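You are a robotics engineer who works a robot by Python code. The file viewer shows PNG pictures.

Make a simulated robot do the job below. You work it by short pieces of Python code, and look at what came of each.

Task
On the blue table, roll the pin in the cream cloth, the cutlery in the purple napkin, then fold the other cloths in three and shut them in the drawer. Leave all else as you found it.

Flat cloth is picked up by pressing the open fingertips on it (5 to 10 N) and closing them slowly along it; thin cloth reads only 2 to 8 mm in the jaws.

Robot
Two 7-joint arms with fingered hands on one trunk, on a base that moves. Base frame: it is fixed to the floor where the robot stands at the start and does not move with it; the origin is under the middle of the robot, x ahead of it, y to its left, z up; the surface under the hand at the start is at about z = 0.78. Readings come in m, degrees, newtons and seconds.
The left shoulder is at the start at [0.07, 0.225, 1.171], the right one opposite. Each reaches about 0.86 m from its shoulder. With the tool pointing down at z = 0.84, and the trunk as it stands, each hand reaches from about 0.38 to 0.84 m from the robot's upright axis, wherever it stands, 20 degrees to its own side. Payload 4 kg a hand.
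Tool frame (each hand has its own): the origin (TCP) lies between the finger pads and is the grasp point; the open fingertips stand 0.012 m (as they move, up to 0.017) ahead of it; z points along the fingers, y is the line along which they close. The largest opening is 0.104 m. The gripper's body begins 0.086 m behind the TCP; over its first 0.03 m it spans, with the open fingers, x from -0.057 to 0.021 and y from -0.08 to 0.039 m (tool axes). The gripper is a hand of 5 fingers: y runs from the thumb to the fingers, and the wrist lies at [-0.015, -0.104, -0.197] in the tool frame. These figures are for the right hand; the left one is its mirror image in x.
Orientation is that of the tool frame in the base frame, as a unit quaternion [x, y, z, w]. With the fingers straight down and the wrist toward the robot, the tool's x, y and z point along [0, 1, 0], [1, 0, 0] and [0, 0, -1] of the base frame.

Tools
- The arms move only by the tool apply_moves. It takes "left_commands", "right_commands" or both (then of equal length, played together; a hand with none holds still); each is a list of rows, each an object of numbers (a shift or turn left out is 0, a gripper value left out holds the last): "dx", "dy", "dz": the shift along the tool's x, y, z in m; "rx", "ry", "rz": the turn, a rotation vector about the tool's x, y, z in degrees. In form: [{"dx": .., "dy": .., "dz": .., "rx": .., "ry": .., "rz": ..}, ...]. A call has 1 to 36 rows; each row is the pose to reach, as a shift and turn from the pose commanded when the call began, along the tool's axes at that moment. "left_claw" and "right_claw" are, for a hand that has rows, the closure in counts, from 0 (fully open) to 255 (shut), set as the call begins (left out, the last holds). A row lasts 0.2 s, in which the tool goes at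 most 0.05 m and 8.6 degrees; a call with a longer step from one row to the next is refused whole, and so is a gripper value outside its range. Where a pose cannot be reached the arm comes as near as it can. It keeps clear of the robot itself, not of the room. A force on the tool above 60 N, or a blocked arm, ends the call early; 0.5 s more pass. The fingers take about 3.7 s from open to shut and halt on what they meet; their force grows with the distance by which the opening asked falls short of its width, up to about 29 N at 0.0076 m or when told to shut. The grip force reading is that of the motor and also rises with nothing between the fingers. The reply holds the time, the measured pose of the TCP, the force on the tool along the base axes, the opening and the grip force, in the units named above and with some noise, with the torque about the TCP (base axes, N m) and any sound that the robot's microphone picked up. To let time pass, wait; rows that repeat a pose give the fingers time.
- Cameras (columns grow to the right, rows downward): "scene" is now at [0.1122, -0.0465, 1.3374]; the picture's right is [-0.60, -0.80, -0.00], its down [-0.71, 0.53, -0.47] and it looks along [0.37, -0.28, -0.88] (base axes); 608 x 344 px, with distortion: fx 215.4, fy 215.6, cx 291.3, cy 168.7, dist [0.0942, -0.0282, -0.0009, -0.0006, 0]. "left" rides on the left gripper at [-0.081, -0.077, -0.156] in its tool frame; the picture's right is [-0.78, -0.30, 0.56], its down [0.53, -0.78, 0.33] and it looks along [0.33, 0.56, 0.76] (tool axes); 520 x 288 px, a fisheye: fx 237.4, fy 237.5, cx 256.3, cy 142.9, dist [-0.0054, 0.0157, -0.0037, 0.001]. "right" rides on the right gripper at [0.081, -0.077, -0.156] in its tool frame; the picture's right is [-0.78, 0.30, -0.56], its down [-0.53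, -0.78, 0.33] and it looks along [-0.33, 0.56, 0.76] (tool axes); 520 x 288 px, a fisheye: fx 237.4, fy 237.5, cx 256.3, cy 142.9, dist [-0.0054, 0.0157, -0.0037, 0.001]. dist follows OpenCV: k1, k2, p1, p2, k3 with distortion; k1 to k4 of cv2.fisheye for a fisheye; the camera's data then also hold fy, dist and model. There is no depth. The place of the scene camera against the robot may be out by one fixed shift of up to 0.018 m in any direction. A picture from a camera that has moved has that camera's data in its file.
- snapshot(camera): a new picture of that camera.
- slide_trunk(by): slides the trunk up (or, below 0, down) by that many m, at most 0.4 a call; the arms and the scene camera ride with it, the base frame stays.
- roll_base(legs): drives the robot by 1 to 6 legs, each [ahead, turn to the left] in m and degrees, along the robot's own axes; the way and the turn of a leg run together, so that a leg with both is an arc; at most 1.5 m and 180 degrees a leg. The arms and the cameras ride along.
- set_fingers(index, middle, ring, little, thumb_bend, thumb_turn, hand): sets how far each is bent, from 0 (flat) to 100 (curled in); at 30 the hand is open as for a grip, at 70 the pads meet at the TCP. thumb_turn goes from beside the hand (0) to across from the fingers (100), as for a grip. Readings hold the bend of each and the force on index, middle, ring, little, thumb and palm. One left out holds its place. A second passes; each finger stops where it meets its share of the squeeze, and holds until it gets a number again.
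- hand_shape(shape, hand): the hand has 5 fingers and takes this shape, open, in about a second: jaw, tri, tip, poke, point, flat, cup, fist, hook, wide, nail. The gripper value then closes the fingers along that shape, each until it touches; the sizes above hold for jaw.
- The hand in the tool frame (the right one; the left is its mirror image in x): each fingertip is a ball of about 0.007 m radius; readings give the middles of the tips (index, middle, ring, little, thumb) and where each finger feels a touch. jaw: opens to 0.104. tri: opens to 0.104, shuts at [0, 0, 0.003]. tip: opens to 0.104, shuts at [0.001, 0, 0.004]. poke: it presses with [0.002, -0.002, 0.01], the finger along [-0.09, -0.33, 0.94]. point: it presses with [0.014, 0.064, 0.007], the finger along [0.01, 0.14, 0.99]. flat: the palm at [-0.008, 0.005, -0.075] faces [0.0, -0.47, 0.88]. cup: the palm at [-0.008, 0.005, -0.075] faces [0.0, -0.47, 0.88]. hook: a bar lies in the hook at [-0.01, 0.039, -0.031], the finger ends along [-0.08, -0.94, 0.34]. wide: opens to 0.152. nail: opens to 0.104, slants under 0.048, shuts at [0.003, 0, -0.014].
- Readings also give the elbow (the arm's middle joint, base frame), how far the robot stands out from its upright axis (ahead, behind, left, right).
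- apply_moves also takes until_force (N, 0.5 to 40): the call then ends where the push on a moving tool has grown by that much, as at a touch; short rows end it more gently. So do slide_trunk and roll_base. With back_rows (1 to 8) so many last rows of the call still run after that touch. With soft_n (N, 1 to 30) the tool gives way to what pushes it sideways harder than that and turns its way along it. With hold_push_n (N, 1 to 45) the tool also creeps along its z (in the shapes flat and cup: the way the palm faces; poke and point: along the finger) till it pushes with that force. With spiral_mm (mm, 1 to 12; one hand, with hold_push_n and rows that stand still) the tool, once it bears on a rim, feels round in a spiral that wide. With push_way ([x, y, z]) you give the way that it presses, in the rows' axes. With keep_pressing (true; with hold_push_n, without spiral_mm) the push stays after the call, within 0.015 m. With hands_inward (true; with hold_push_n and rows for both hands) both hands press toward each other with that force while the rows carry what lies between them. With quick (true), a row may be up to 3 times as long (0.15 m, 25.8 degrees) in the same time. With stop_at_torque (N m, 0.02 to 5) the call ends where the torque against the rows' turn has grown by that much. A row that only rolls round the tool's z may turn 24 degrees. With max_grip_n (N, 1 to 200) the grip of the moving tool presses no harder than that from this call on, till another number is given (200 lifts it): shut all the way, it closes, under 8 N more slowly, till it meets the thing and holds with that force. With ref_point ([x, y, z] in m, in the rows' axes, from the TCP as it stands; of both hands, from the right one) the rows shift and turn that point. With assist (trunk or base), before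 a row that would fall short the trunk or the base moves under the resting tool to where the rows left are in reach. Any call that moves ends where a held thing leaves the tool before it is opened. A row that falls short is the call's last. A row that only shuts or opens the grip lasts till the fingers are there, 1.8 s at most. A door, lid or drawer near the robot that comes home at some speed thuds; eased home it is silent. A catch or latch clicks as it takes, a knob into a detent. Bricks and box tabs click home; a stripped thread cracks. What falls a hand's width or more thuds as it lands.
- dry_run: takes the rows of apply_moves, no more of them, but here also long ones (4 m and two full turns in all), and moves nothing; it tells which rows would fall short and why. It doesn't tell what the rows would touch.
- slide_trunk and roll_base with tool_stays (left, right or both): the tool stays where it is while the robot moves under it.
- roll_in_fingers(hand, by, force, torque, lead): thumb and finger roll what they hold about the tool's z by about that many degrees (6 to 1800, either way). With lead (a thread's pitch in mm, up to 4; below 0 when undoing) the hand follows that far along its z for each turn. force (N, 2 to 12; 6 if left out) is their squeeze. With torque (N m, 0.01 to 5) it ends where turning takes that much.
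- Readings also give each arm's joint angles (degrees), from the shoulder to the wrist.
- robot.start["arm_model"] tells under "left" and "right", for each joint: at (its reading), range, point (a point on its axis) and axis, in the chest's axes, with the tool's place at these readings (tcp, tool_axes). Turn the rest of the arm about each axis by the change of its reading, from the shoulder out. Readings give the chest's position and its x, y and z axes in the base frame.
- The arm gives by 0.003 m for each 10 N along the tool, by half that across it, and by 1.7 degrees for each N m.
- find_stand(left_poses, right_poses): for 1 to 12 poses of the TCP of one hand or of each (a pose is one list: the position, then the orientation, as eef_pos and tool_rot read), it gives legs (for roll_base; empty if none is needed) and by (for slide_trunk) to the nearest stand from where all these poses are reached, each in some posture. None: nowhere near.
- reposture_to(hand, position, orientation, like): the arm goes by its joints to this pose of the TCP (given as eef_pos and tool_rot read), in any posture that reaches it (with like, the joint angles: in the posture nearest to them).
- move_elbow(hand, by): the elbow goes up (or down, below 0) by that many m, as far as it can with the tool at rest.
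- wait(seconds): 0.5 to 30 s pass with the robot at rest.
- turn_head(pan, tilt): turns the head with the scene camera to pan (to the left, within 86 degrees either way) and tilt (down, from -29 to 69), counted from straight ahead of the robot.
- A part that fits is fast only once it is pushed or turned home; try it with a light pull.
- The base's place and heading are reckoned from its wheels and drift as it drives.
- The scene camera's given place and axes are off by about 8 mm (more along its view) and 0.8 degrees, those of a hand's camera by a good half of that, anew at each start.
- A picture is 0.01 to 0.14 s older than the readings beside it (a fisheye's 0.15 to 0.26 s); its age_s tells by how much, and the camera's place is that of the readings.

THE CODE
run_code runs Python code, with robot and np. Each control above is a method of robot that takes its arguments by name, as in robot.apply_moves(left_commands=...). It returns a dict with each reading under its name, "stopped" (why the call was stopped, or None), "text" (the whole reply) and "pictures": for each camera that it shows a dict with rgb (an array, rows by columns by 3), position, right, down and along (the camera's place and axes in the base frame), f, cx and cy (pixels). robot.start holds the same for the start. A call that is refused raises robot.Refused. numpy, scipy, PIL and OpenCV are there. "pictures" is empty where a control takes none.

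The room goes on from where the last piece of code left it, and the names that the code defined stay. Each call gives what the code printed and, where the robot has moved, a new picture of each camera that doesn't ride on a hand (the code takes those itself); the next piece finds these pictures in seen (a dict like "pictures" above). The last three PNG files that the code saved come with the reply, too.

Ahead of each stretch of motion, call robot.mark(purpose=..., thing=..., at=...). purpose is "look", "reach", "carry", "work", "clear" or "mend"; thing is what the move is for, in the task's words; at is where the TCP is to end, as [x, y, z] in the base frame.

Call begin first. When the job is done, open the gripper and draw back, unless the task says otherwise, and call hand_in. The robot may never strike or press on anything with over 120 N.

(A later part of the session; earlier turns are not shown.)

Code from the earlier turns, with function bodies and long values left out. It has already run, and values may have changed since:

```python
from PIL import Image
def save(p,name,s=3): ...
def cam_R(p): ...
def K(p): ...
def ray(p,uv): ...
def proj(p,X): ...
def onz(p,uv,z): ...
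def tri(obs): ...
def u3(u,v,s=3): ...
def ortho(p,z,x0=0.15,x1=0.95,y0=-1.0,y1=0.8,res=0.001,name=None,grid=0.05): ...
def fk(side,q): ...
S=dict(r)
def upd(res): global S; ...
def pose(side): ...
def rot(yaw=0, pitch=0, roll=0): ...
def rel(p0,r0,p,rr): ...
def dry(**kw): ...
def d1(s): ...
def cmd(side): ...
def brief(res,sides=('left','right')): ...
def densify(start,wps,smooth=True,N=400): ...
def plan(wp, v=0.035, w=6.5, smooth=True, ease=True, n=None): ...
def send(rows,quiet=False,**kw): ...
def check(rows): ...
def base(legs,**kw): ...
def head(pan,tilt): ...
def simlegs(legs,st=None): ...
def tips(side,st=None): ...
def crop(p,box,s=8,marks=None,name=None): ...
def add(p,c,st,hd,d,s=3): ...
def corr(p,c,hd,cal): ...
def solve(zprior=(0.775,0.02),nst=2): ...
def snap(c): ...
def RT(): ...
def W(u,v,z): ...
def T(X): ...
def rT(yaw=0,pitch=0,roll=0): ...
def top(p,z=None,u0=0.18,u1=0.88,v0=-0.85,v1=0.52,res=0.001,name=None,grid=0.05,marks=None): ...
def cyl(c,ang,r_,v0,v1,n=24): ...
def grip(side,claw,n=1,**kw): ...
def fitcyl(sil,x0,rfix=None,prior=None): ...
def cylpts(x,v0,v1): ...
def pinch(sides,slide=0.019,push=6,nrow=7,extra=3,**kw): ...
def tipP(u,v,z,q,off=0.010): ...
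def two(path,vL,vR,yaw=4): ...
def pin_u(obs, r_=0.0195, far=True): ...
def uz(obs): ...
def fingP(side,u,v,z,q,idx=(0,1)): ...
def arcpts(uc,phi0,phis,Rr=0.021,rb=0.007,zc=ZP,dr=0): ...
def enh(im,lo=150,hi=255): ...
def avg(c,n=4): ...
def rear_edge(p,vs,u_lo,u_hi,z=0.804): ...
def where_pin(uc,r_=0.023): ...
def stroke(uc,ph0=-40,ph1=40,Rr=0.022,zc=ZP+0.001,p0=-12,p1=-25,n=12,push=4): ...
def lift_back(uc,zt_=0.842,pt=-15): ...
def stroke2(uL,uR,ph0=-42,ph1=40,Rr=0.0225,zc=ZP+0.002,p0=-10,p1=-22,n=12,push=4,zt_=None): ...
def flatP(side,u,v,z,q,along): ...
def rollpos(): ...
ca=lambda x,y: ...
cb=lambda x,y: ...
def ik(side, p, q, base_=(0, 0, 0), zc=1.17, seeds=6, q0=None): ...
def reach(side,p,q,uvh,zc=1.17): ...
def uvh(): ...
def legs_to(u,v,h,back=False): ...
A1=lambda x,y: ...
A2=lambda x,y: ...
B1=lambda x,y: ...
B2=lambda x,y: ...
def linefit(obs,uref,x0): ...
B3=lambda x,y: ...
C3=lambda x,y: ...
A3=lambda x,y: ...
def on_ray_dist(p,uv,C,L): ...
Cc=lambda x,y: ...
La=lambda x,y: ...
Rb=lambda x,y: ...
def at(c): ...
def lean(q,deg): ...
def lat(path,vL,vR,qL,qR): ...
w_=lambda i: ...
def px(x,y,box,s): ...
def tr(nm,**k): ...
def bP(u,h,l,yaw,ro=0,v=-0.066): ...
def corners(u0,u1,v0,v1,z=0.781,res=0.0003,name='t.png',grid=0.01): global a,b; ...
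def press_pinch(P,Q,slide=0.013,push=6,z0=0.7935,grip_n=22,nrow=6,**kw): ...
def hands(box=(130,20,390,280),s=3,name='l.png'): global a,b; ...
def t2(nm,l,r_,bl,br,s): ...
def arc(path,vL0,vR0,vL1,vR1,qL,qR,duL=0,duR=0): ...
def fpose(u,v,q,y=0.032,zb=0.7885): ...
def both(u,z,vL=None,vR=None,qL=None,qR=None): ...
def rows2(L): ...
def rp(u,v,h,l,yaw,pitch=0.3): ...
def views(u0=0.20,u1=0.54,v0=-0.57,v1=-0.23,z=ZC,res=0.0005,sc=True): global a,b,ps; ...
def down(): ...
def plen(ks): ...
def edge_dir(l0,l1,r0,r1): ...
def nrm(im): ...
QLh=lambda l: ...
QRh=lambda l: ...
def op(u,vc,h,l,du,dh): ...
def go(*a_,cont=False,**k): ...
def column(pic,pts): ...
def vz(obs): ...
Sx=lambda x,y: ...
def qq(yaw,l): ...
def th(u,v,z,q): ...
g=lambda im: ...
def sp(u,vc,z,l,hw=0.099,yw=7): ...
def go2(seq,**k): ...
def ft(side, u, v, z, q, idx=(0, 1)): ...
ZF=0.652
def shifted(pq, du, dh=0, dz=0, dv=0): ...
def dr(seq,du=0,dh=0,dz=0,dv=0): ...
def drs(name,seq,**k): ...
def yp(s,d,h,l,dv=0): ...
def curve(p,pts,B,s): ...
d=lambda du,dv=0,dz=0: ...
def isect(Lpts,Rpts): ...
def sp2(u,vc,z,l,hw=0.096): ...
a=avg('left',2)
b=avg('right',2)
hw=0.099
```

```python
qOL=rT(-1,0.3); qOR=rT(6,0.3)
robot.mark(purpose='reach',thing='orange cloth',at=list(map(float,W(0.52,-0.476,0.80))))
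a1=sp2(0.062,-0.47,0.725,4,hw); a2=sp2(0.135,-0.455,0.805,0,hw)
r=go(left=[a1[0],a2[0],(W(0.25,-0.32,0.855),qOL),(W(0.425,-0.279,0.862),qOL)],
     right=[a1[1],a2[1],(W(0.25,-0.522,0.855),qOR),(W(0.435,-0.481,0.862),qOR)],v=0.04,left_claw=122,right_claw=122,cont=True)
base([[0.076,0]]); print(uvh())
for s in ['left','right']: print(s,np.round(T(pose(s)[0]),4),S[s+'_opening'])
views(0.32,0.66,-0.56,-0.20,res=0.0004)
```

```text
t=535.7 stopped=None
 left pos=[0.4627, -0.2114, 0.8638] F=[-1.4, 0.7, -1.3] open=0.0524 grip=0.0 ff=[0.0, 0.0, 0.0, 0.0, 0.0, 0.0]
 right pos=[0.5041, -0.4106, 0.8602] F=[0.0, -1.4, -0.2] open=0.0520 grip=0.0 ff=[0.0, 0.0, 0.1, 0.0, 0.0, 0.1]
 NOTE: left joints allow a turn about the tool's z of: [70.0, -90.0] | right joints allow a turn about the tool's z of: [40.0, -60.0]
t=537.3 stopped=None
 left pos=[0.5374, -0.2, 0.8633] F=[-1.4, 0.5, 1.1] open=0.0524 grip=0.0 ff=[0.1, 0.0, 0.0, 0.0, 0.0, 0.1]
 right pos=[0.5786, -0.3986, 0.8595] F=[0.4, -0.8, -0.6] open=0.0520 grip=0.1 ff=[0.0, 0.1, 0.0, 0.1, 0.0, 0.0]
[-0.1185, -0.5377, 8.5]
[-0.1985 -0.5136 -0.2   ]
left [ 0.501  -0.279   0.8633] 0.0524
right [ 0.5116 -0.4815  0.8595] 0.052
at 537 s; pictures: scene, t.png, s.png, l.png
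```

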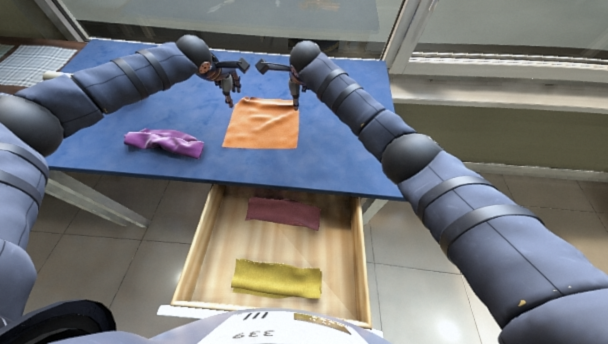

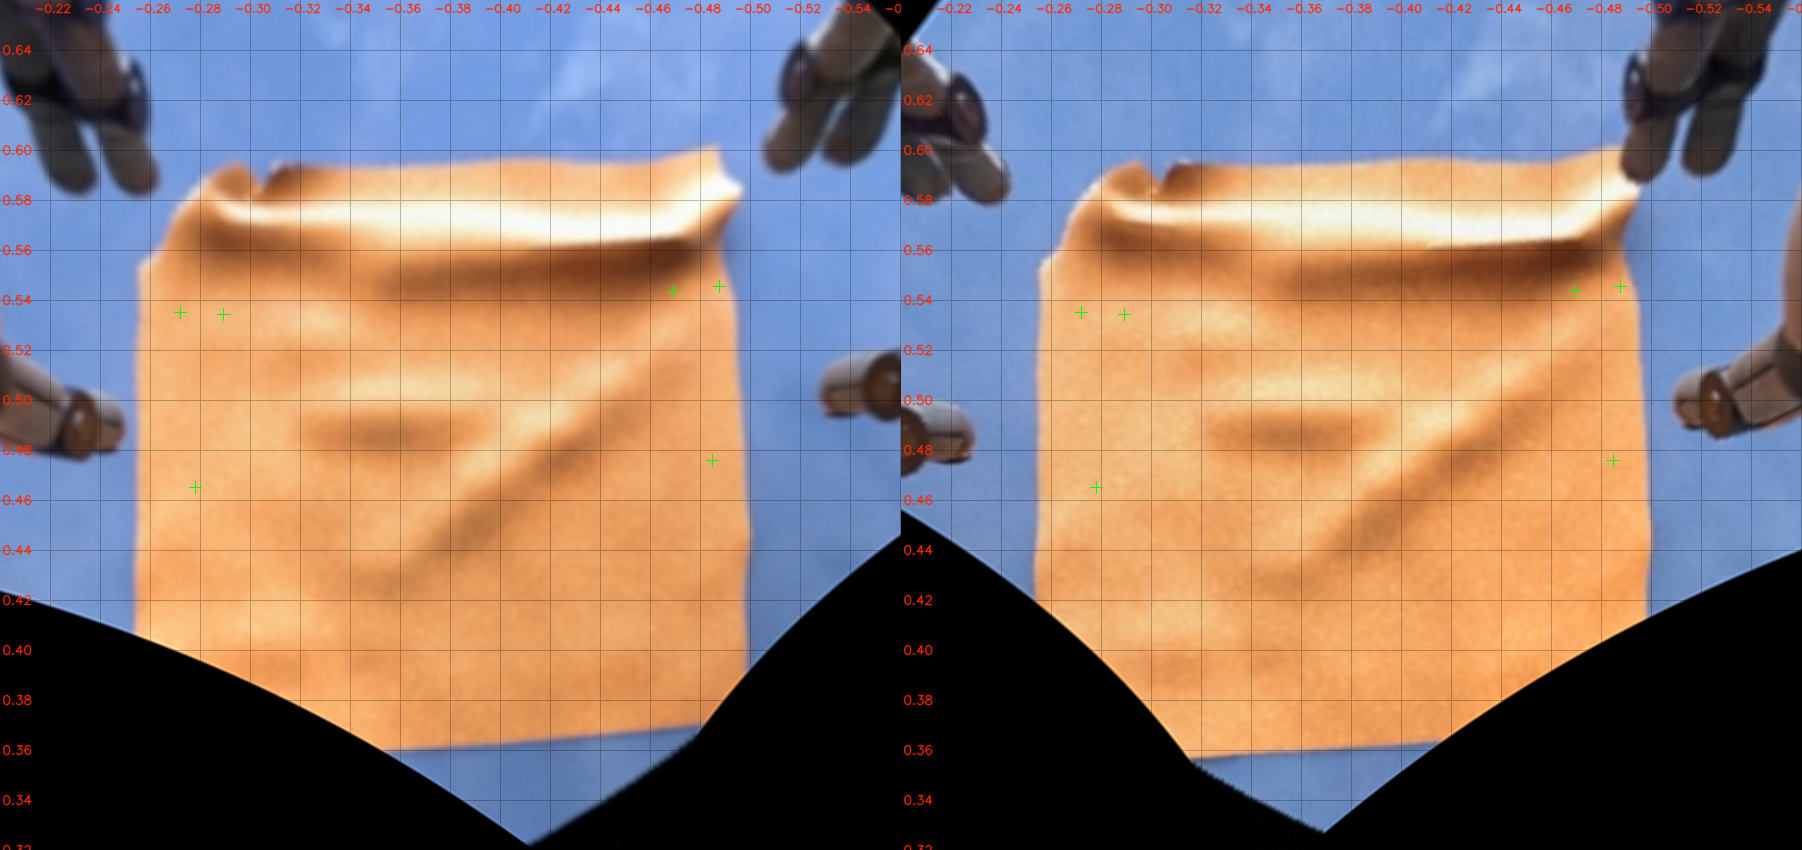

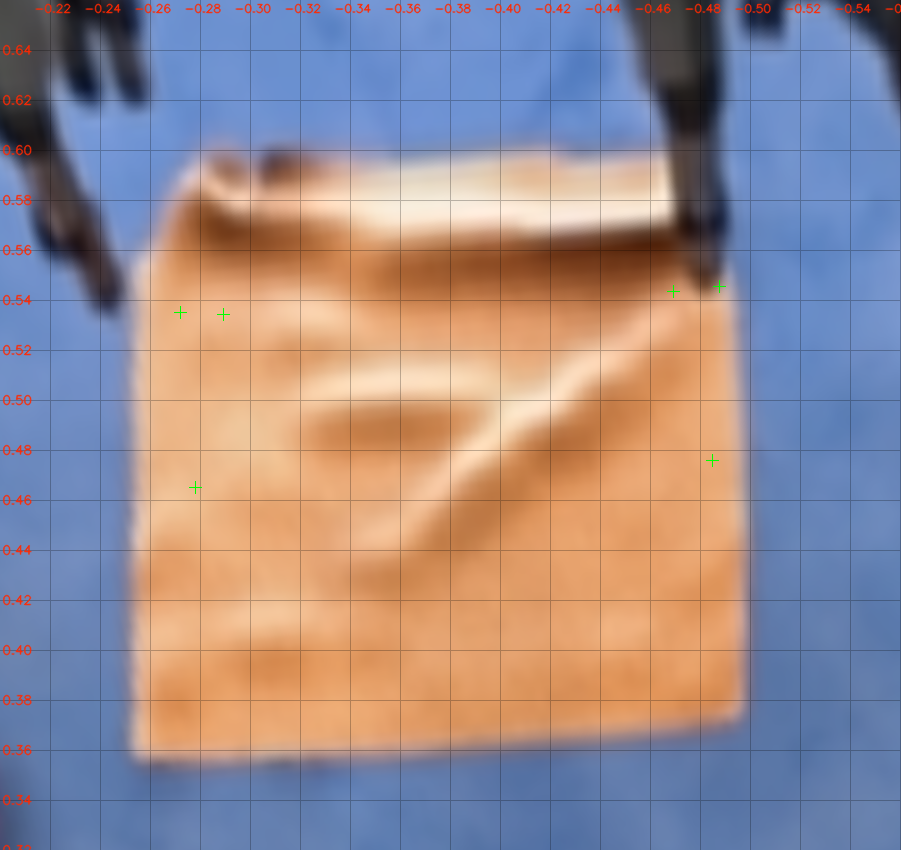

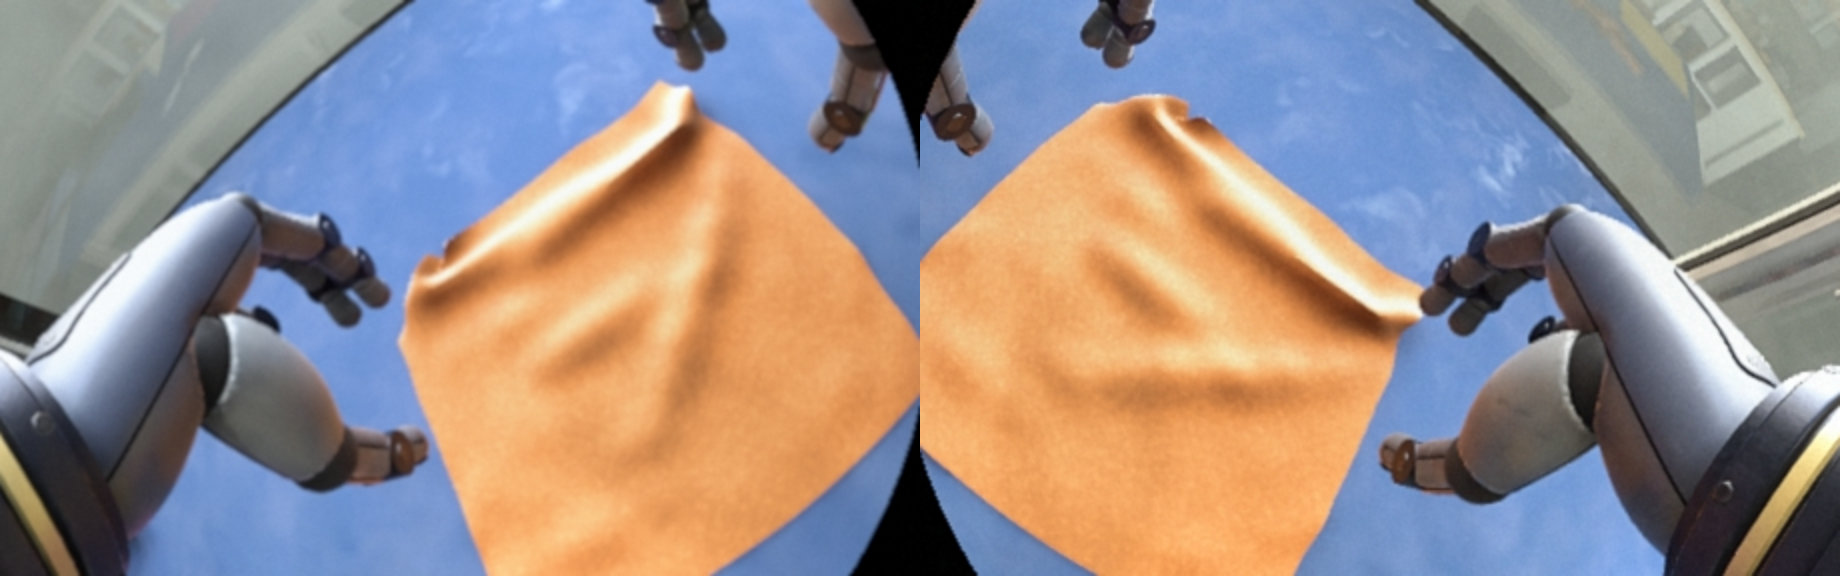

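```python
P={'left':(0.518,-0.2775),'right':(0.528,-0.476)}; Q={'left':qOL,'right':qOR}
r=go(left=[(W(0.508,-0.278,0.820),qOL),(W(0.512,-0.2775,0.803),qOL),(W(0.518,-0.2775,0.7985),qOL)],
     right=[(W(0.512,-0.479,0.820),qOR),(W(0.516,-0.477,0.802),qOR),(W(0.528,-0.476,0.799),qOR)],v=0.014,cont=True)
print(np.round(T(tips('left'))[[0,1,4]],4),np.round(T(tips('right'))[[0,1,4]],4))
views(0.32,0.66,-0.56,-0.20,res=0.0004)
```

```text
t=539.1 stopped=None
 left pos=[0.553, -0.1963, 0.7986] F=[-0.7, 0.7, 0.8] open=0.0524 grip=0.1 ff=[0.0, 0.1, 0.0, 0.0, 0.0, 0.1]
 right pos=[0.5937, -0.3911, 0.7986] F=[-1.2, -0.9, -0.4] open=0.0520 grip=0.1 ff=[0.1, 0.0, 0.0, 0.0, 0.0, 0.0]
 NOTE: left joints allow a turn about the tool's z of: [60.0, -80.0] | right joints allow a turn about the tool's z of: [20.0, -30.0]
[[ 0.5503 -0.2875  0.7951]
 [ 0.551  -0.2705  0.7945]
 [ 0.4812 -0.2771  0.7958]] [[ 0.5598 -0.464   0.7943]
 [ 0.5618 -0.4825  0.7945]
 [ 0.4923 -0.4796  0.7957]]
at 539 s; pictures: scene, t.png, s.png, l.png
```

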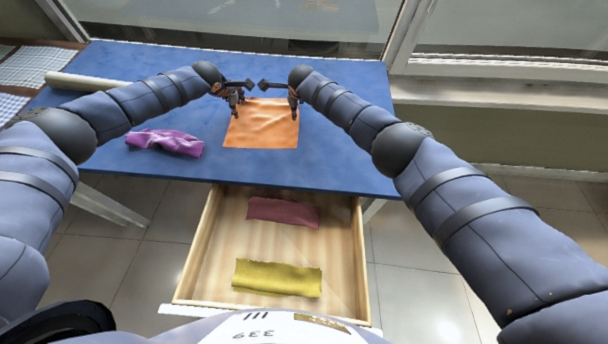

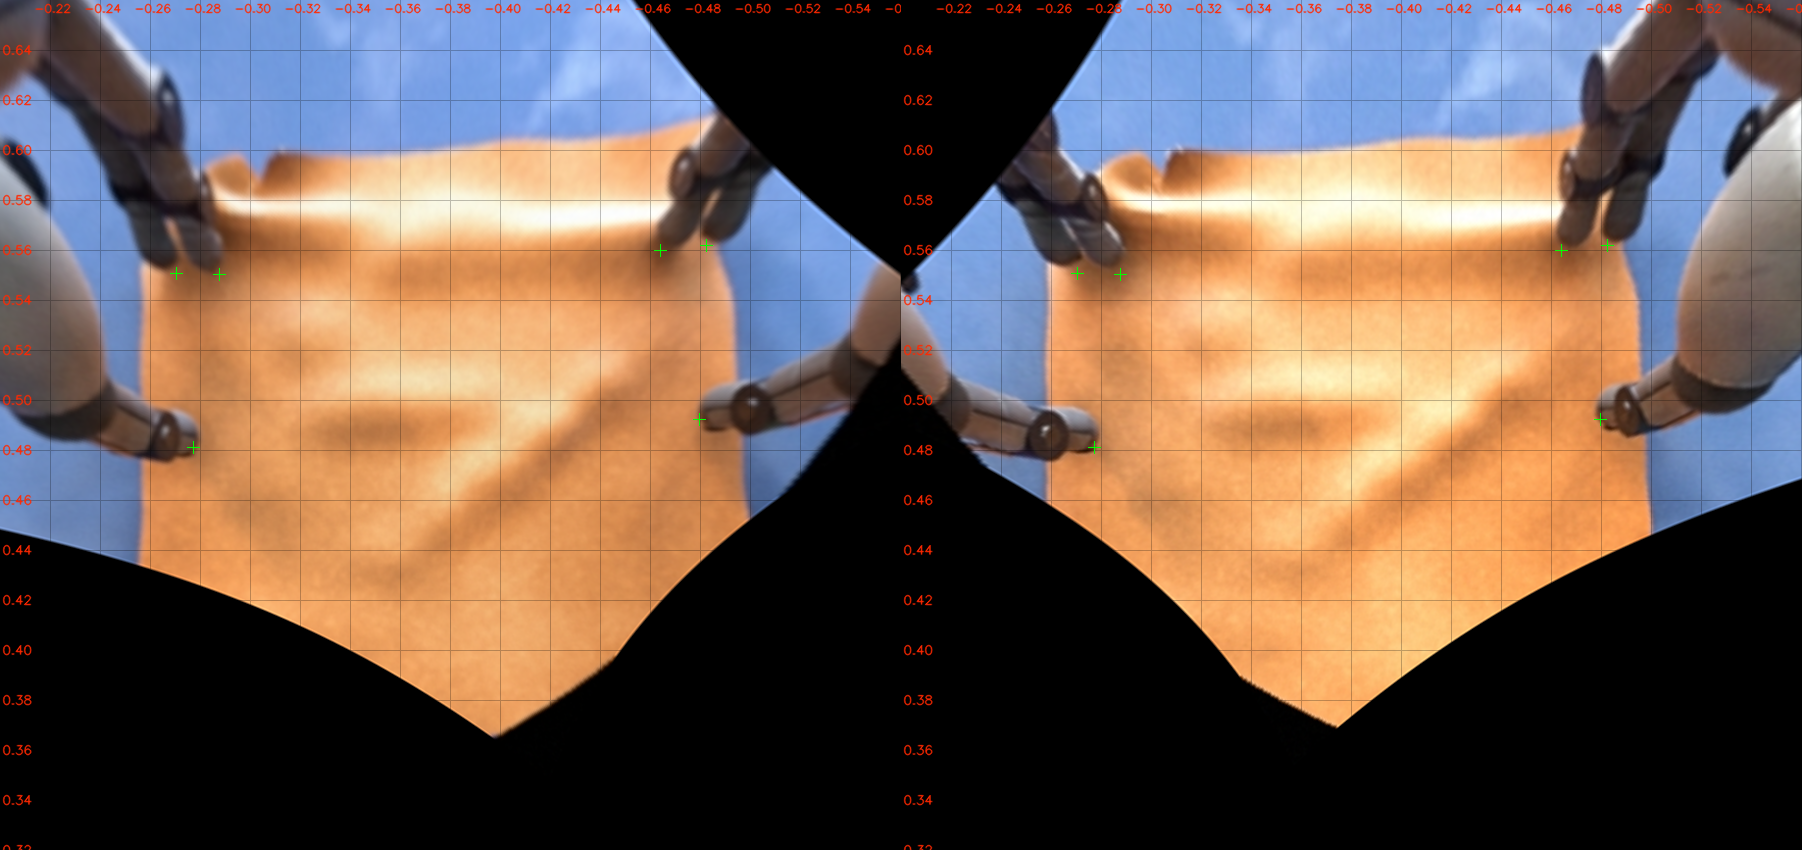

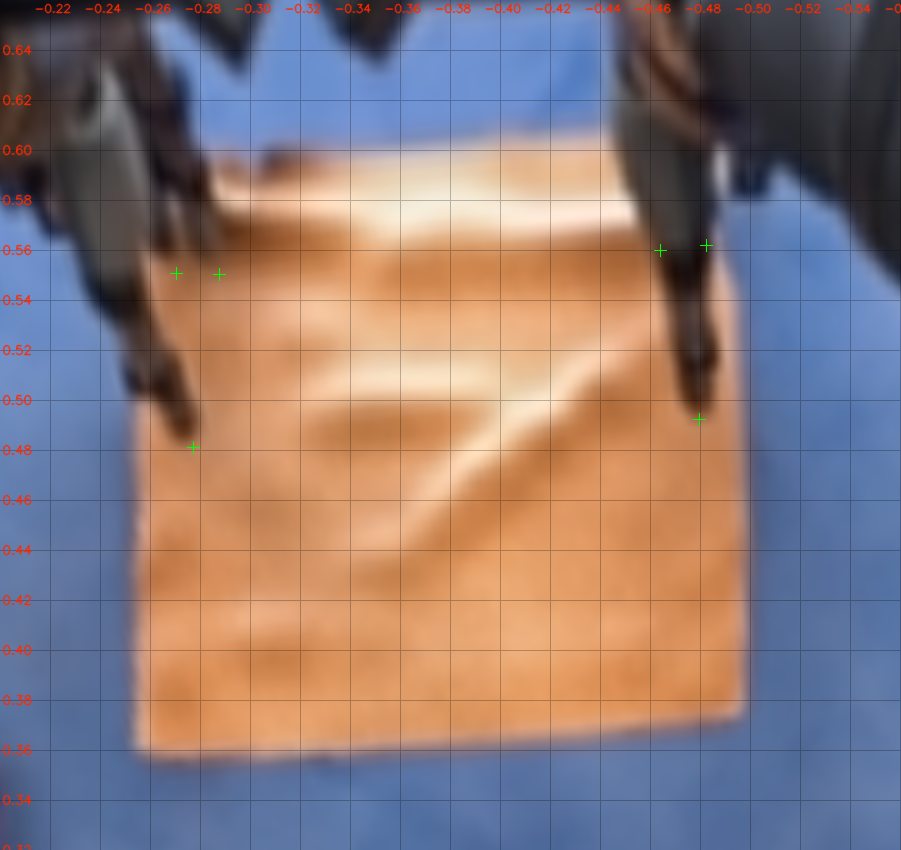

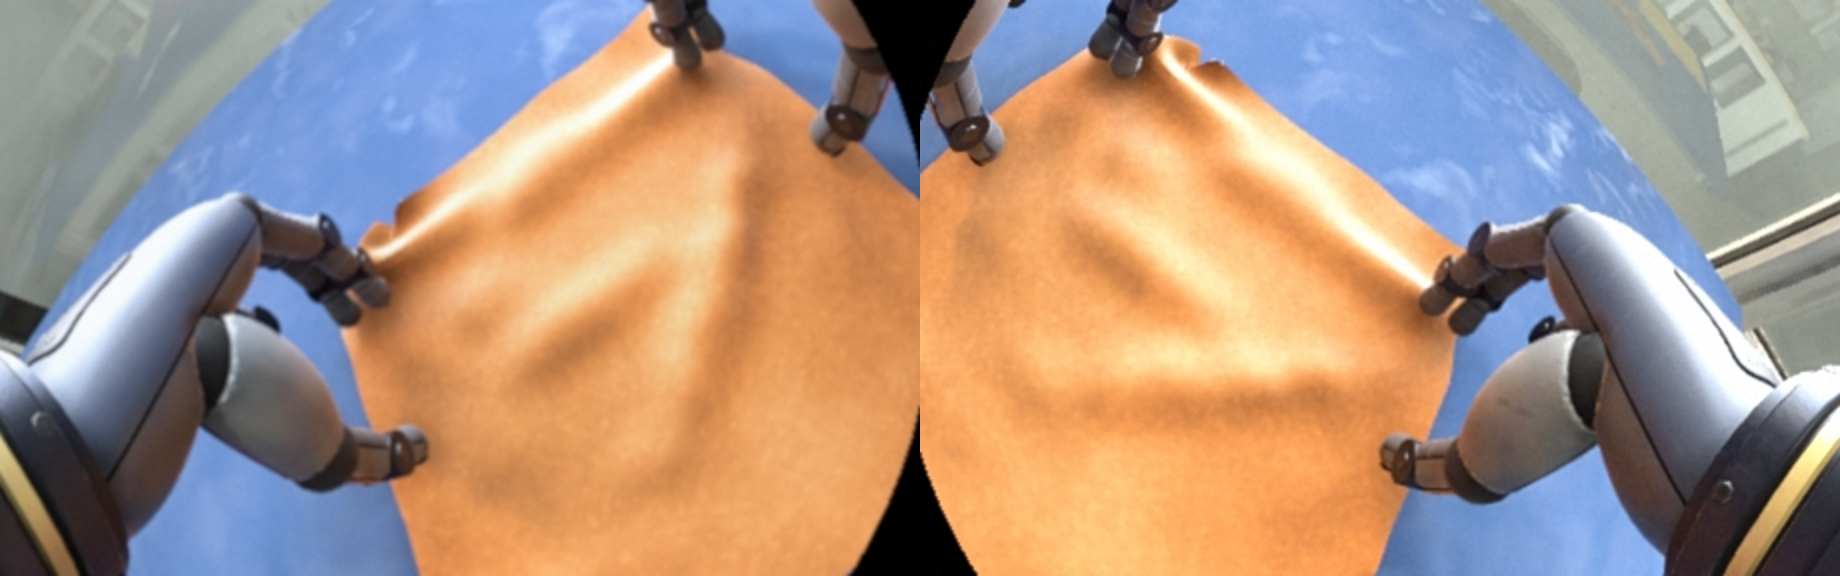

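```python
qOL=rT(-2,0.3); qOR=rT(7,0.3)
P={'left':(0.520,-0.2752),'right':(0.533,-0.4725)}; Q={'left':qOL,'right':qOR}
r=press_pinch(P,Q,push=7,slide=0.0,nrow=8,grip_n=16)
for s in ['left','right']: print(s,np.round(T(pose(s)[0]),4),S[s+'_opening'],S[s+'_grasp_force'],S[s+'_bend'],np.round(T(tips(s))[[0,1,4]],4))
views(0.32,0.66,-0.56,-0.20,res=0.0004)
```

```text
t=541.1 stopped=None
 left pos=[0.5554, -0.1939, 0.792] F=[-1.6, 1.2, 6.5] open=0.0542 grip=0.2 ff=[0.1, 0.0, 0.0, 0.0, 0.0, 0.0]
 right pos=[0.5979, -0.3867, 0.7925] F=[0.7, -0.6, 8.6] open=0.0536 grip=0.1 ff=[0.0, 0.0, 0.0, 0.1, 0.0, 0.1]
 NOTE: left joints allow a turn about the tool's z of: [50.0, -80.0] | right joints allow a turn about the tool's z of: [10.0, -20.0]
t=546.1 stopped=None
 left pos=[0.5556, -0.1939, 0.7936] F=[-1.4, -1.4, 6.9] open=0.0000 grip=16.2 ff=[0.1, 0.0, 0.1, 0.0, 0.0, 0.0]
 right pos=[0.5974, -0.3856, 0.7921] F=[-0.4, 0.0, 7.1] open=0.0000 grip=15.8 ff=[0.0, 0.0, 0.1, 0.0, 0.4, 0.0]
 NOTE: left joints allow a turn about the tool's z of: [50.0, -80.0] | right joints allow a turn about the tool's z of: [10.0, -20.0]
left [ 0.5199 -0.2757  0.7936] 0.0 16.2 [71.0, 71.0, 100.0, 100.0, 69.0, 100.0] [[ 0.5196 -0.2788  0.7906]
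 [ 0.5215 -0.2636  0.7889]
 [ 0.509  -0.2723  0.7904]]
right [ 0.5322 -0.4715  0.7921] 0.0 15.8 [70.0, 72.0, 100.0, 100.0, 69.0, 100.0] [[ 0.5313 -0.4614  0.7897]
 [ 0.5325 -0.4828  0.7882]
 [ 0.5227 -0.4726  0.7885]]
at 546 s; pictures: scene, t.png, s.png, l.png
```

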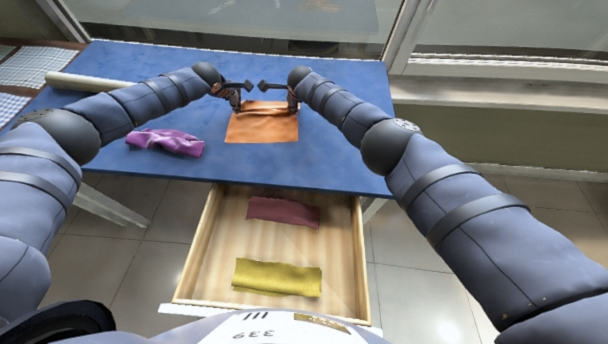

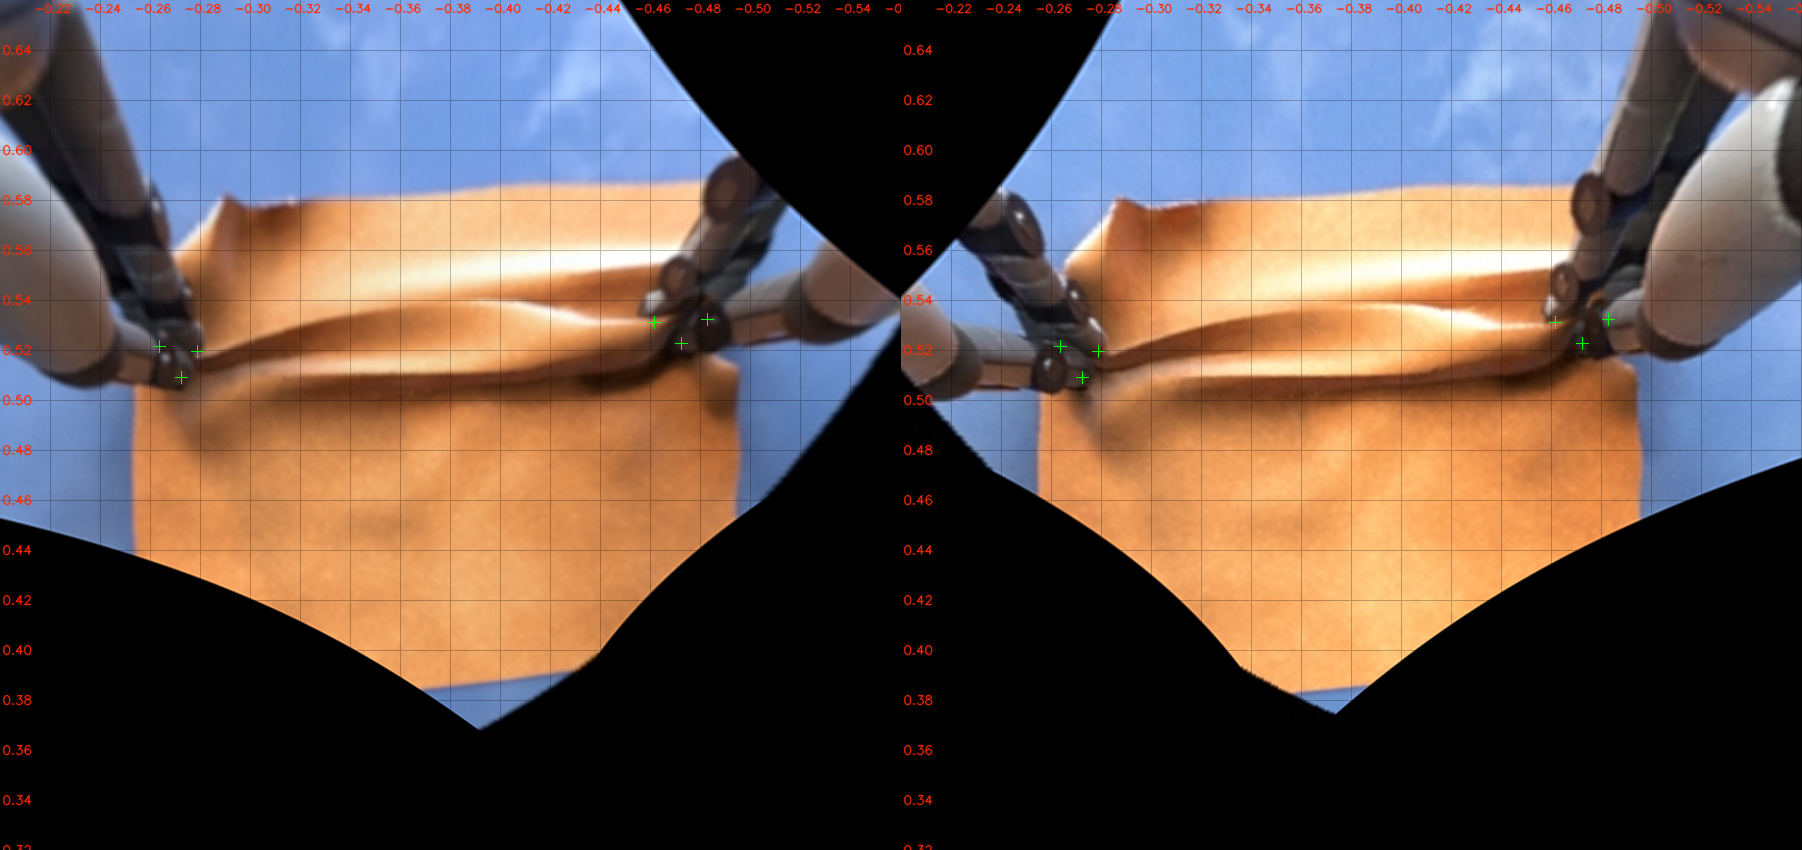

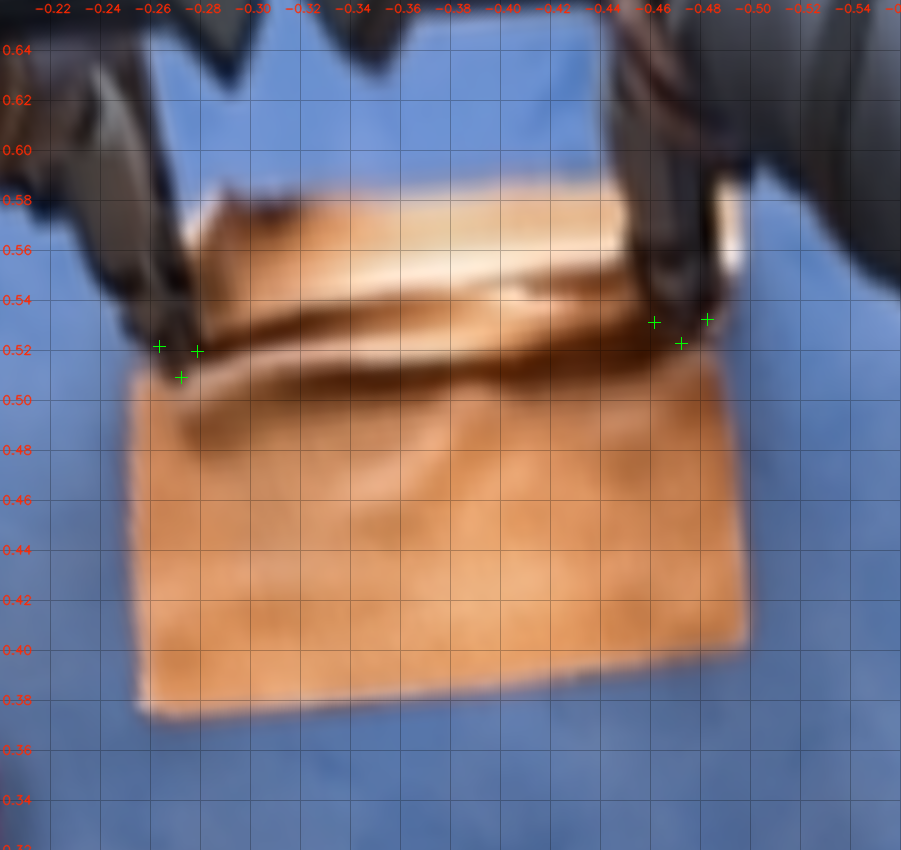

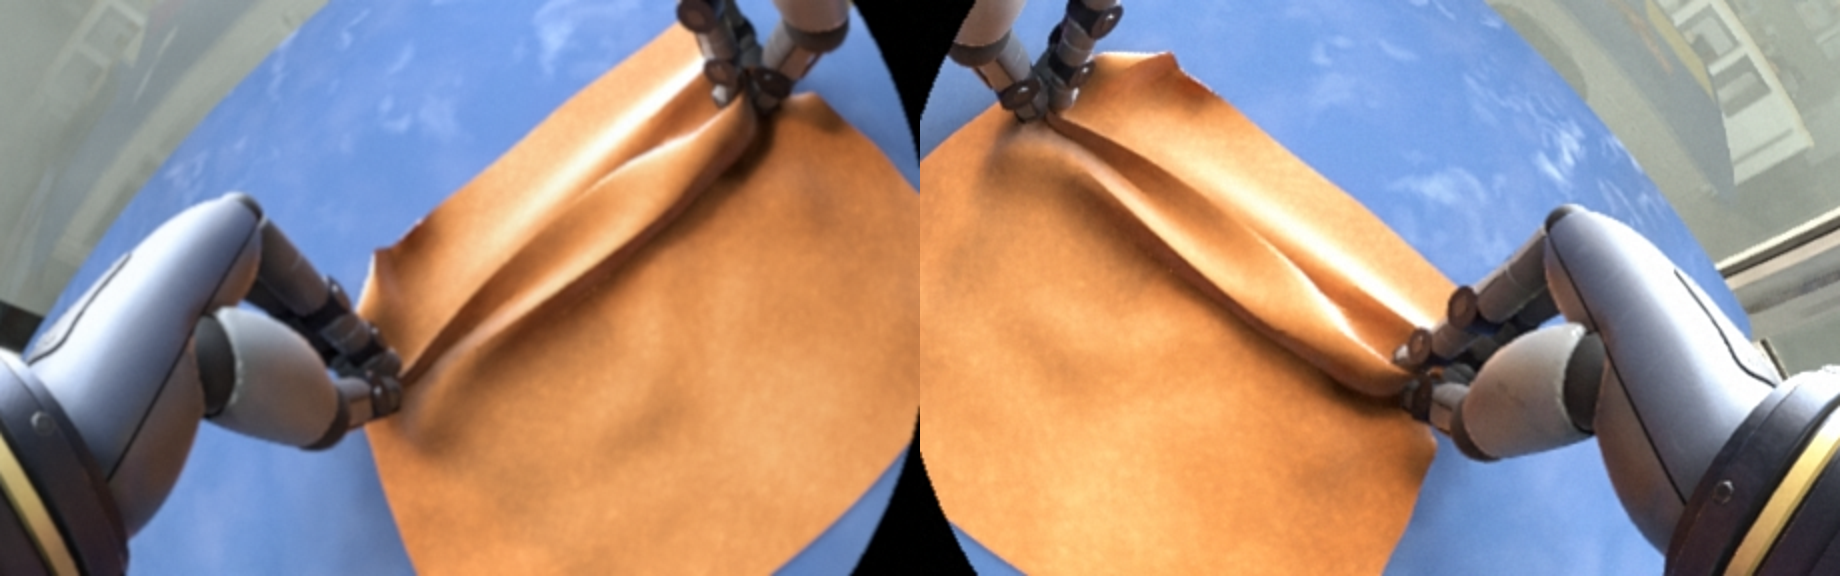

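```python
robot.mark(purpose='work',thing='orange cloth',at=list(map(float,W(0.50,-0.472,0.85))))
r=go(left=[rp(0.517,-0.2765,0.016,-1,-2),rp(0.511,-0.2775,0.034,-5,-2)],right=[rp(0.530,-0.4710,0.016,-1,7),rp(0.525,-0.4710,0.034,-5,7)],v=0.008,cont=True)
for s in ['left','right']: print(s,np.round(T(pose(s)[0]),4),S[s+'_opening'],S[s+'_grasp_force'],S[s+'_bend'])
views(0.32,0.66,-0.56,-0.20,res=0.0004)
```

```text
t=547.7 stopped=None
 left pos=[0.5462, -0.1969, 0.8165] F=[-0.6, -0.7, -1.2] open=0.0000 grip=15.6 ff=[0.0, 0.0, 0.0, 0.1, 0.1, 0.0]
 right pos=[0.5906, -0.3873, 0.8164] F=[0.9, -1.2, -1.8] open=0.0000 grip=15.9 ff=[0.1, 0.1, 0.0, 0.0, 0.1, 0.0]
 NOTE: left joints allow a turn about the tool's z of: [70.0, -90.0] | right joints allow a turn about the tool's z of: [30.0, -40.0]
left [ 0.5101 -0.2773  0.8165] 0.0 15.6 [71.0, 72.0, 100.0, 100.0, 69.0, 100.0]
right [ 0.5252 -0.4722  0.8164] 0.0 15.9 [70.0, 72.0, 100.0, 100.0, 69.0, 100.0]
at 548 s; pictures: scene, t.png, s.png, l.png
```

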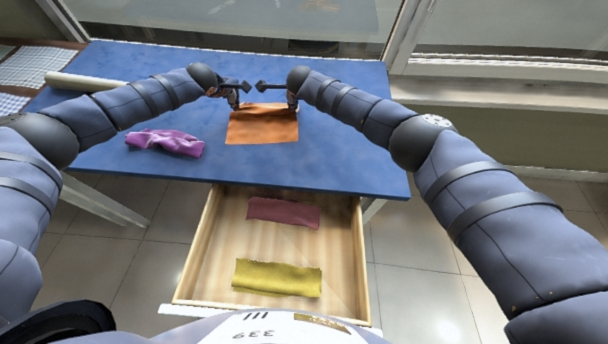

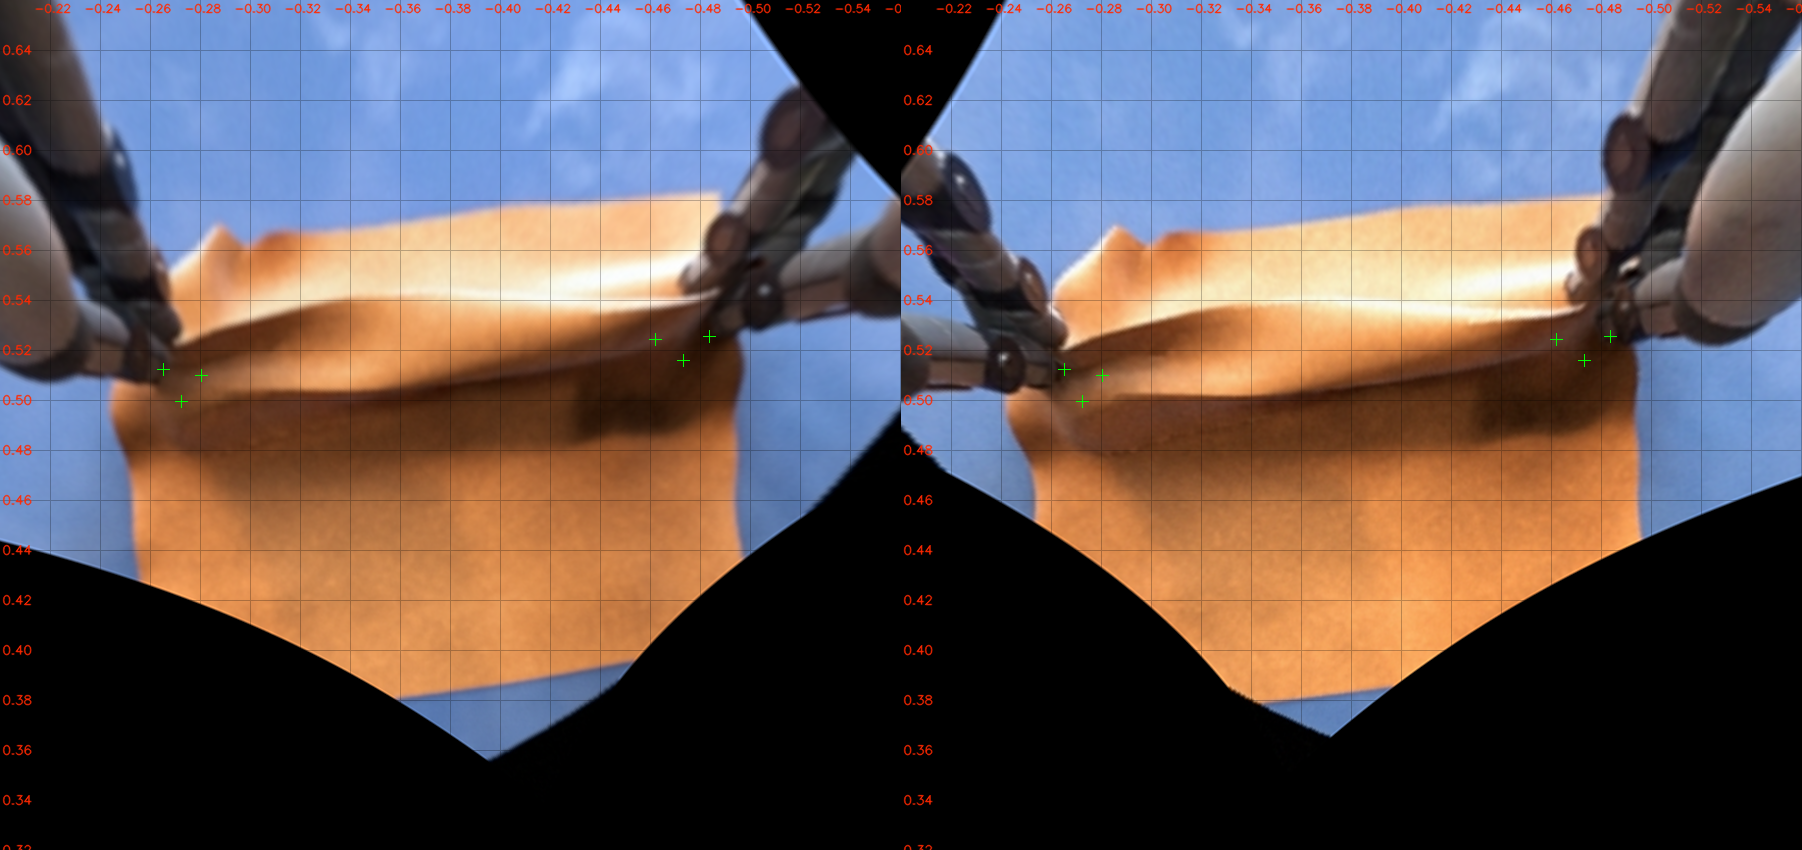

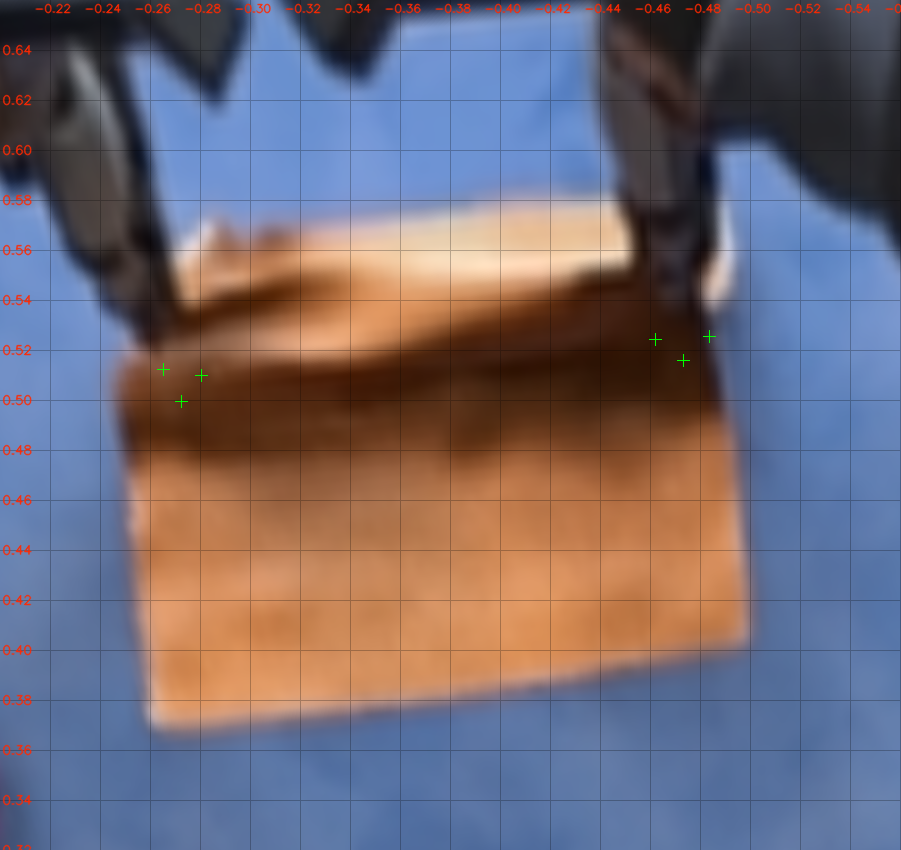

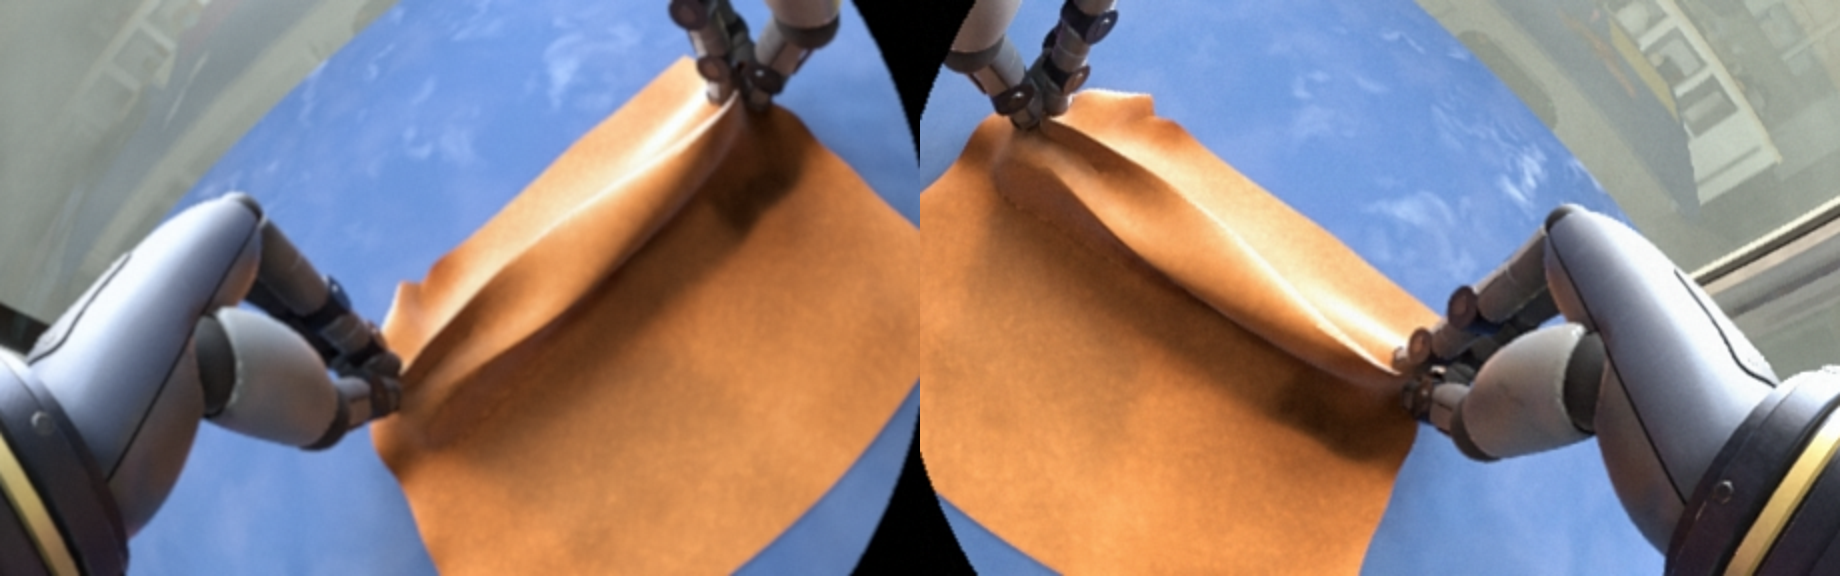

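```python
r=go(left=[rp(0.493,-0.280,0.062,-10,-1),rp(0.470,-0.2835,0.080,-16,0)],right=[rp(0.513,-0.4725,0.050,-10,8),rp(0.497,-0.4750,0.060,-16,10)],v=0.014,cont=True)
for s in ['left','right']: print(s,np.round(T(pose(s)[0]),4),S[s+'_opening'],S[s+'_grasp_force'],S[s+'_bend'])
views(0.32,0.62,-0.56,-0.20,res=0.0004)
```

```text
t=550.1 stopped=None
 left pos=[0.5065, -0.2094, 0.8622] F=[-0.1, 0.3, 0.0] open=0.0000 grip=15.9 ff=[0.0, 0.0, 0.1, 0.0, 0.0, 0.0]
 right pos=[0.5627, -0.3955, 0.842] F=[0.9, 0.6, 0.0] open=0.0000 grip=16.1 ff=[0.0, 0.0, 0.0, 0.0, 0.0, 0.1]
 NOTE: left joints allow a turn about the tool's z of: [30.0, -160.0] | right joints allow a turn about the tool's z of: [70.0, -40.0]
left [ 0.469  -0.2836  0.8622] 0.0 15.9 [71.0, 72.0, 100.0, 100.0, 69.0, 100.0]
right [ 0.4964 -0.4761  0.842 ] 0.0 16.1 [70.0, 72.0, 100.0, 100.0, 69.0, 100.0]
at 550 s; pictures: scene, t.png, s.png, l.png
```

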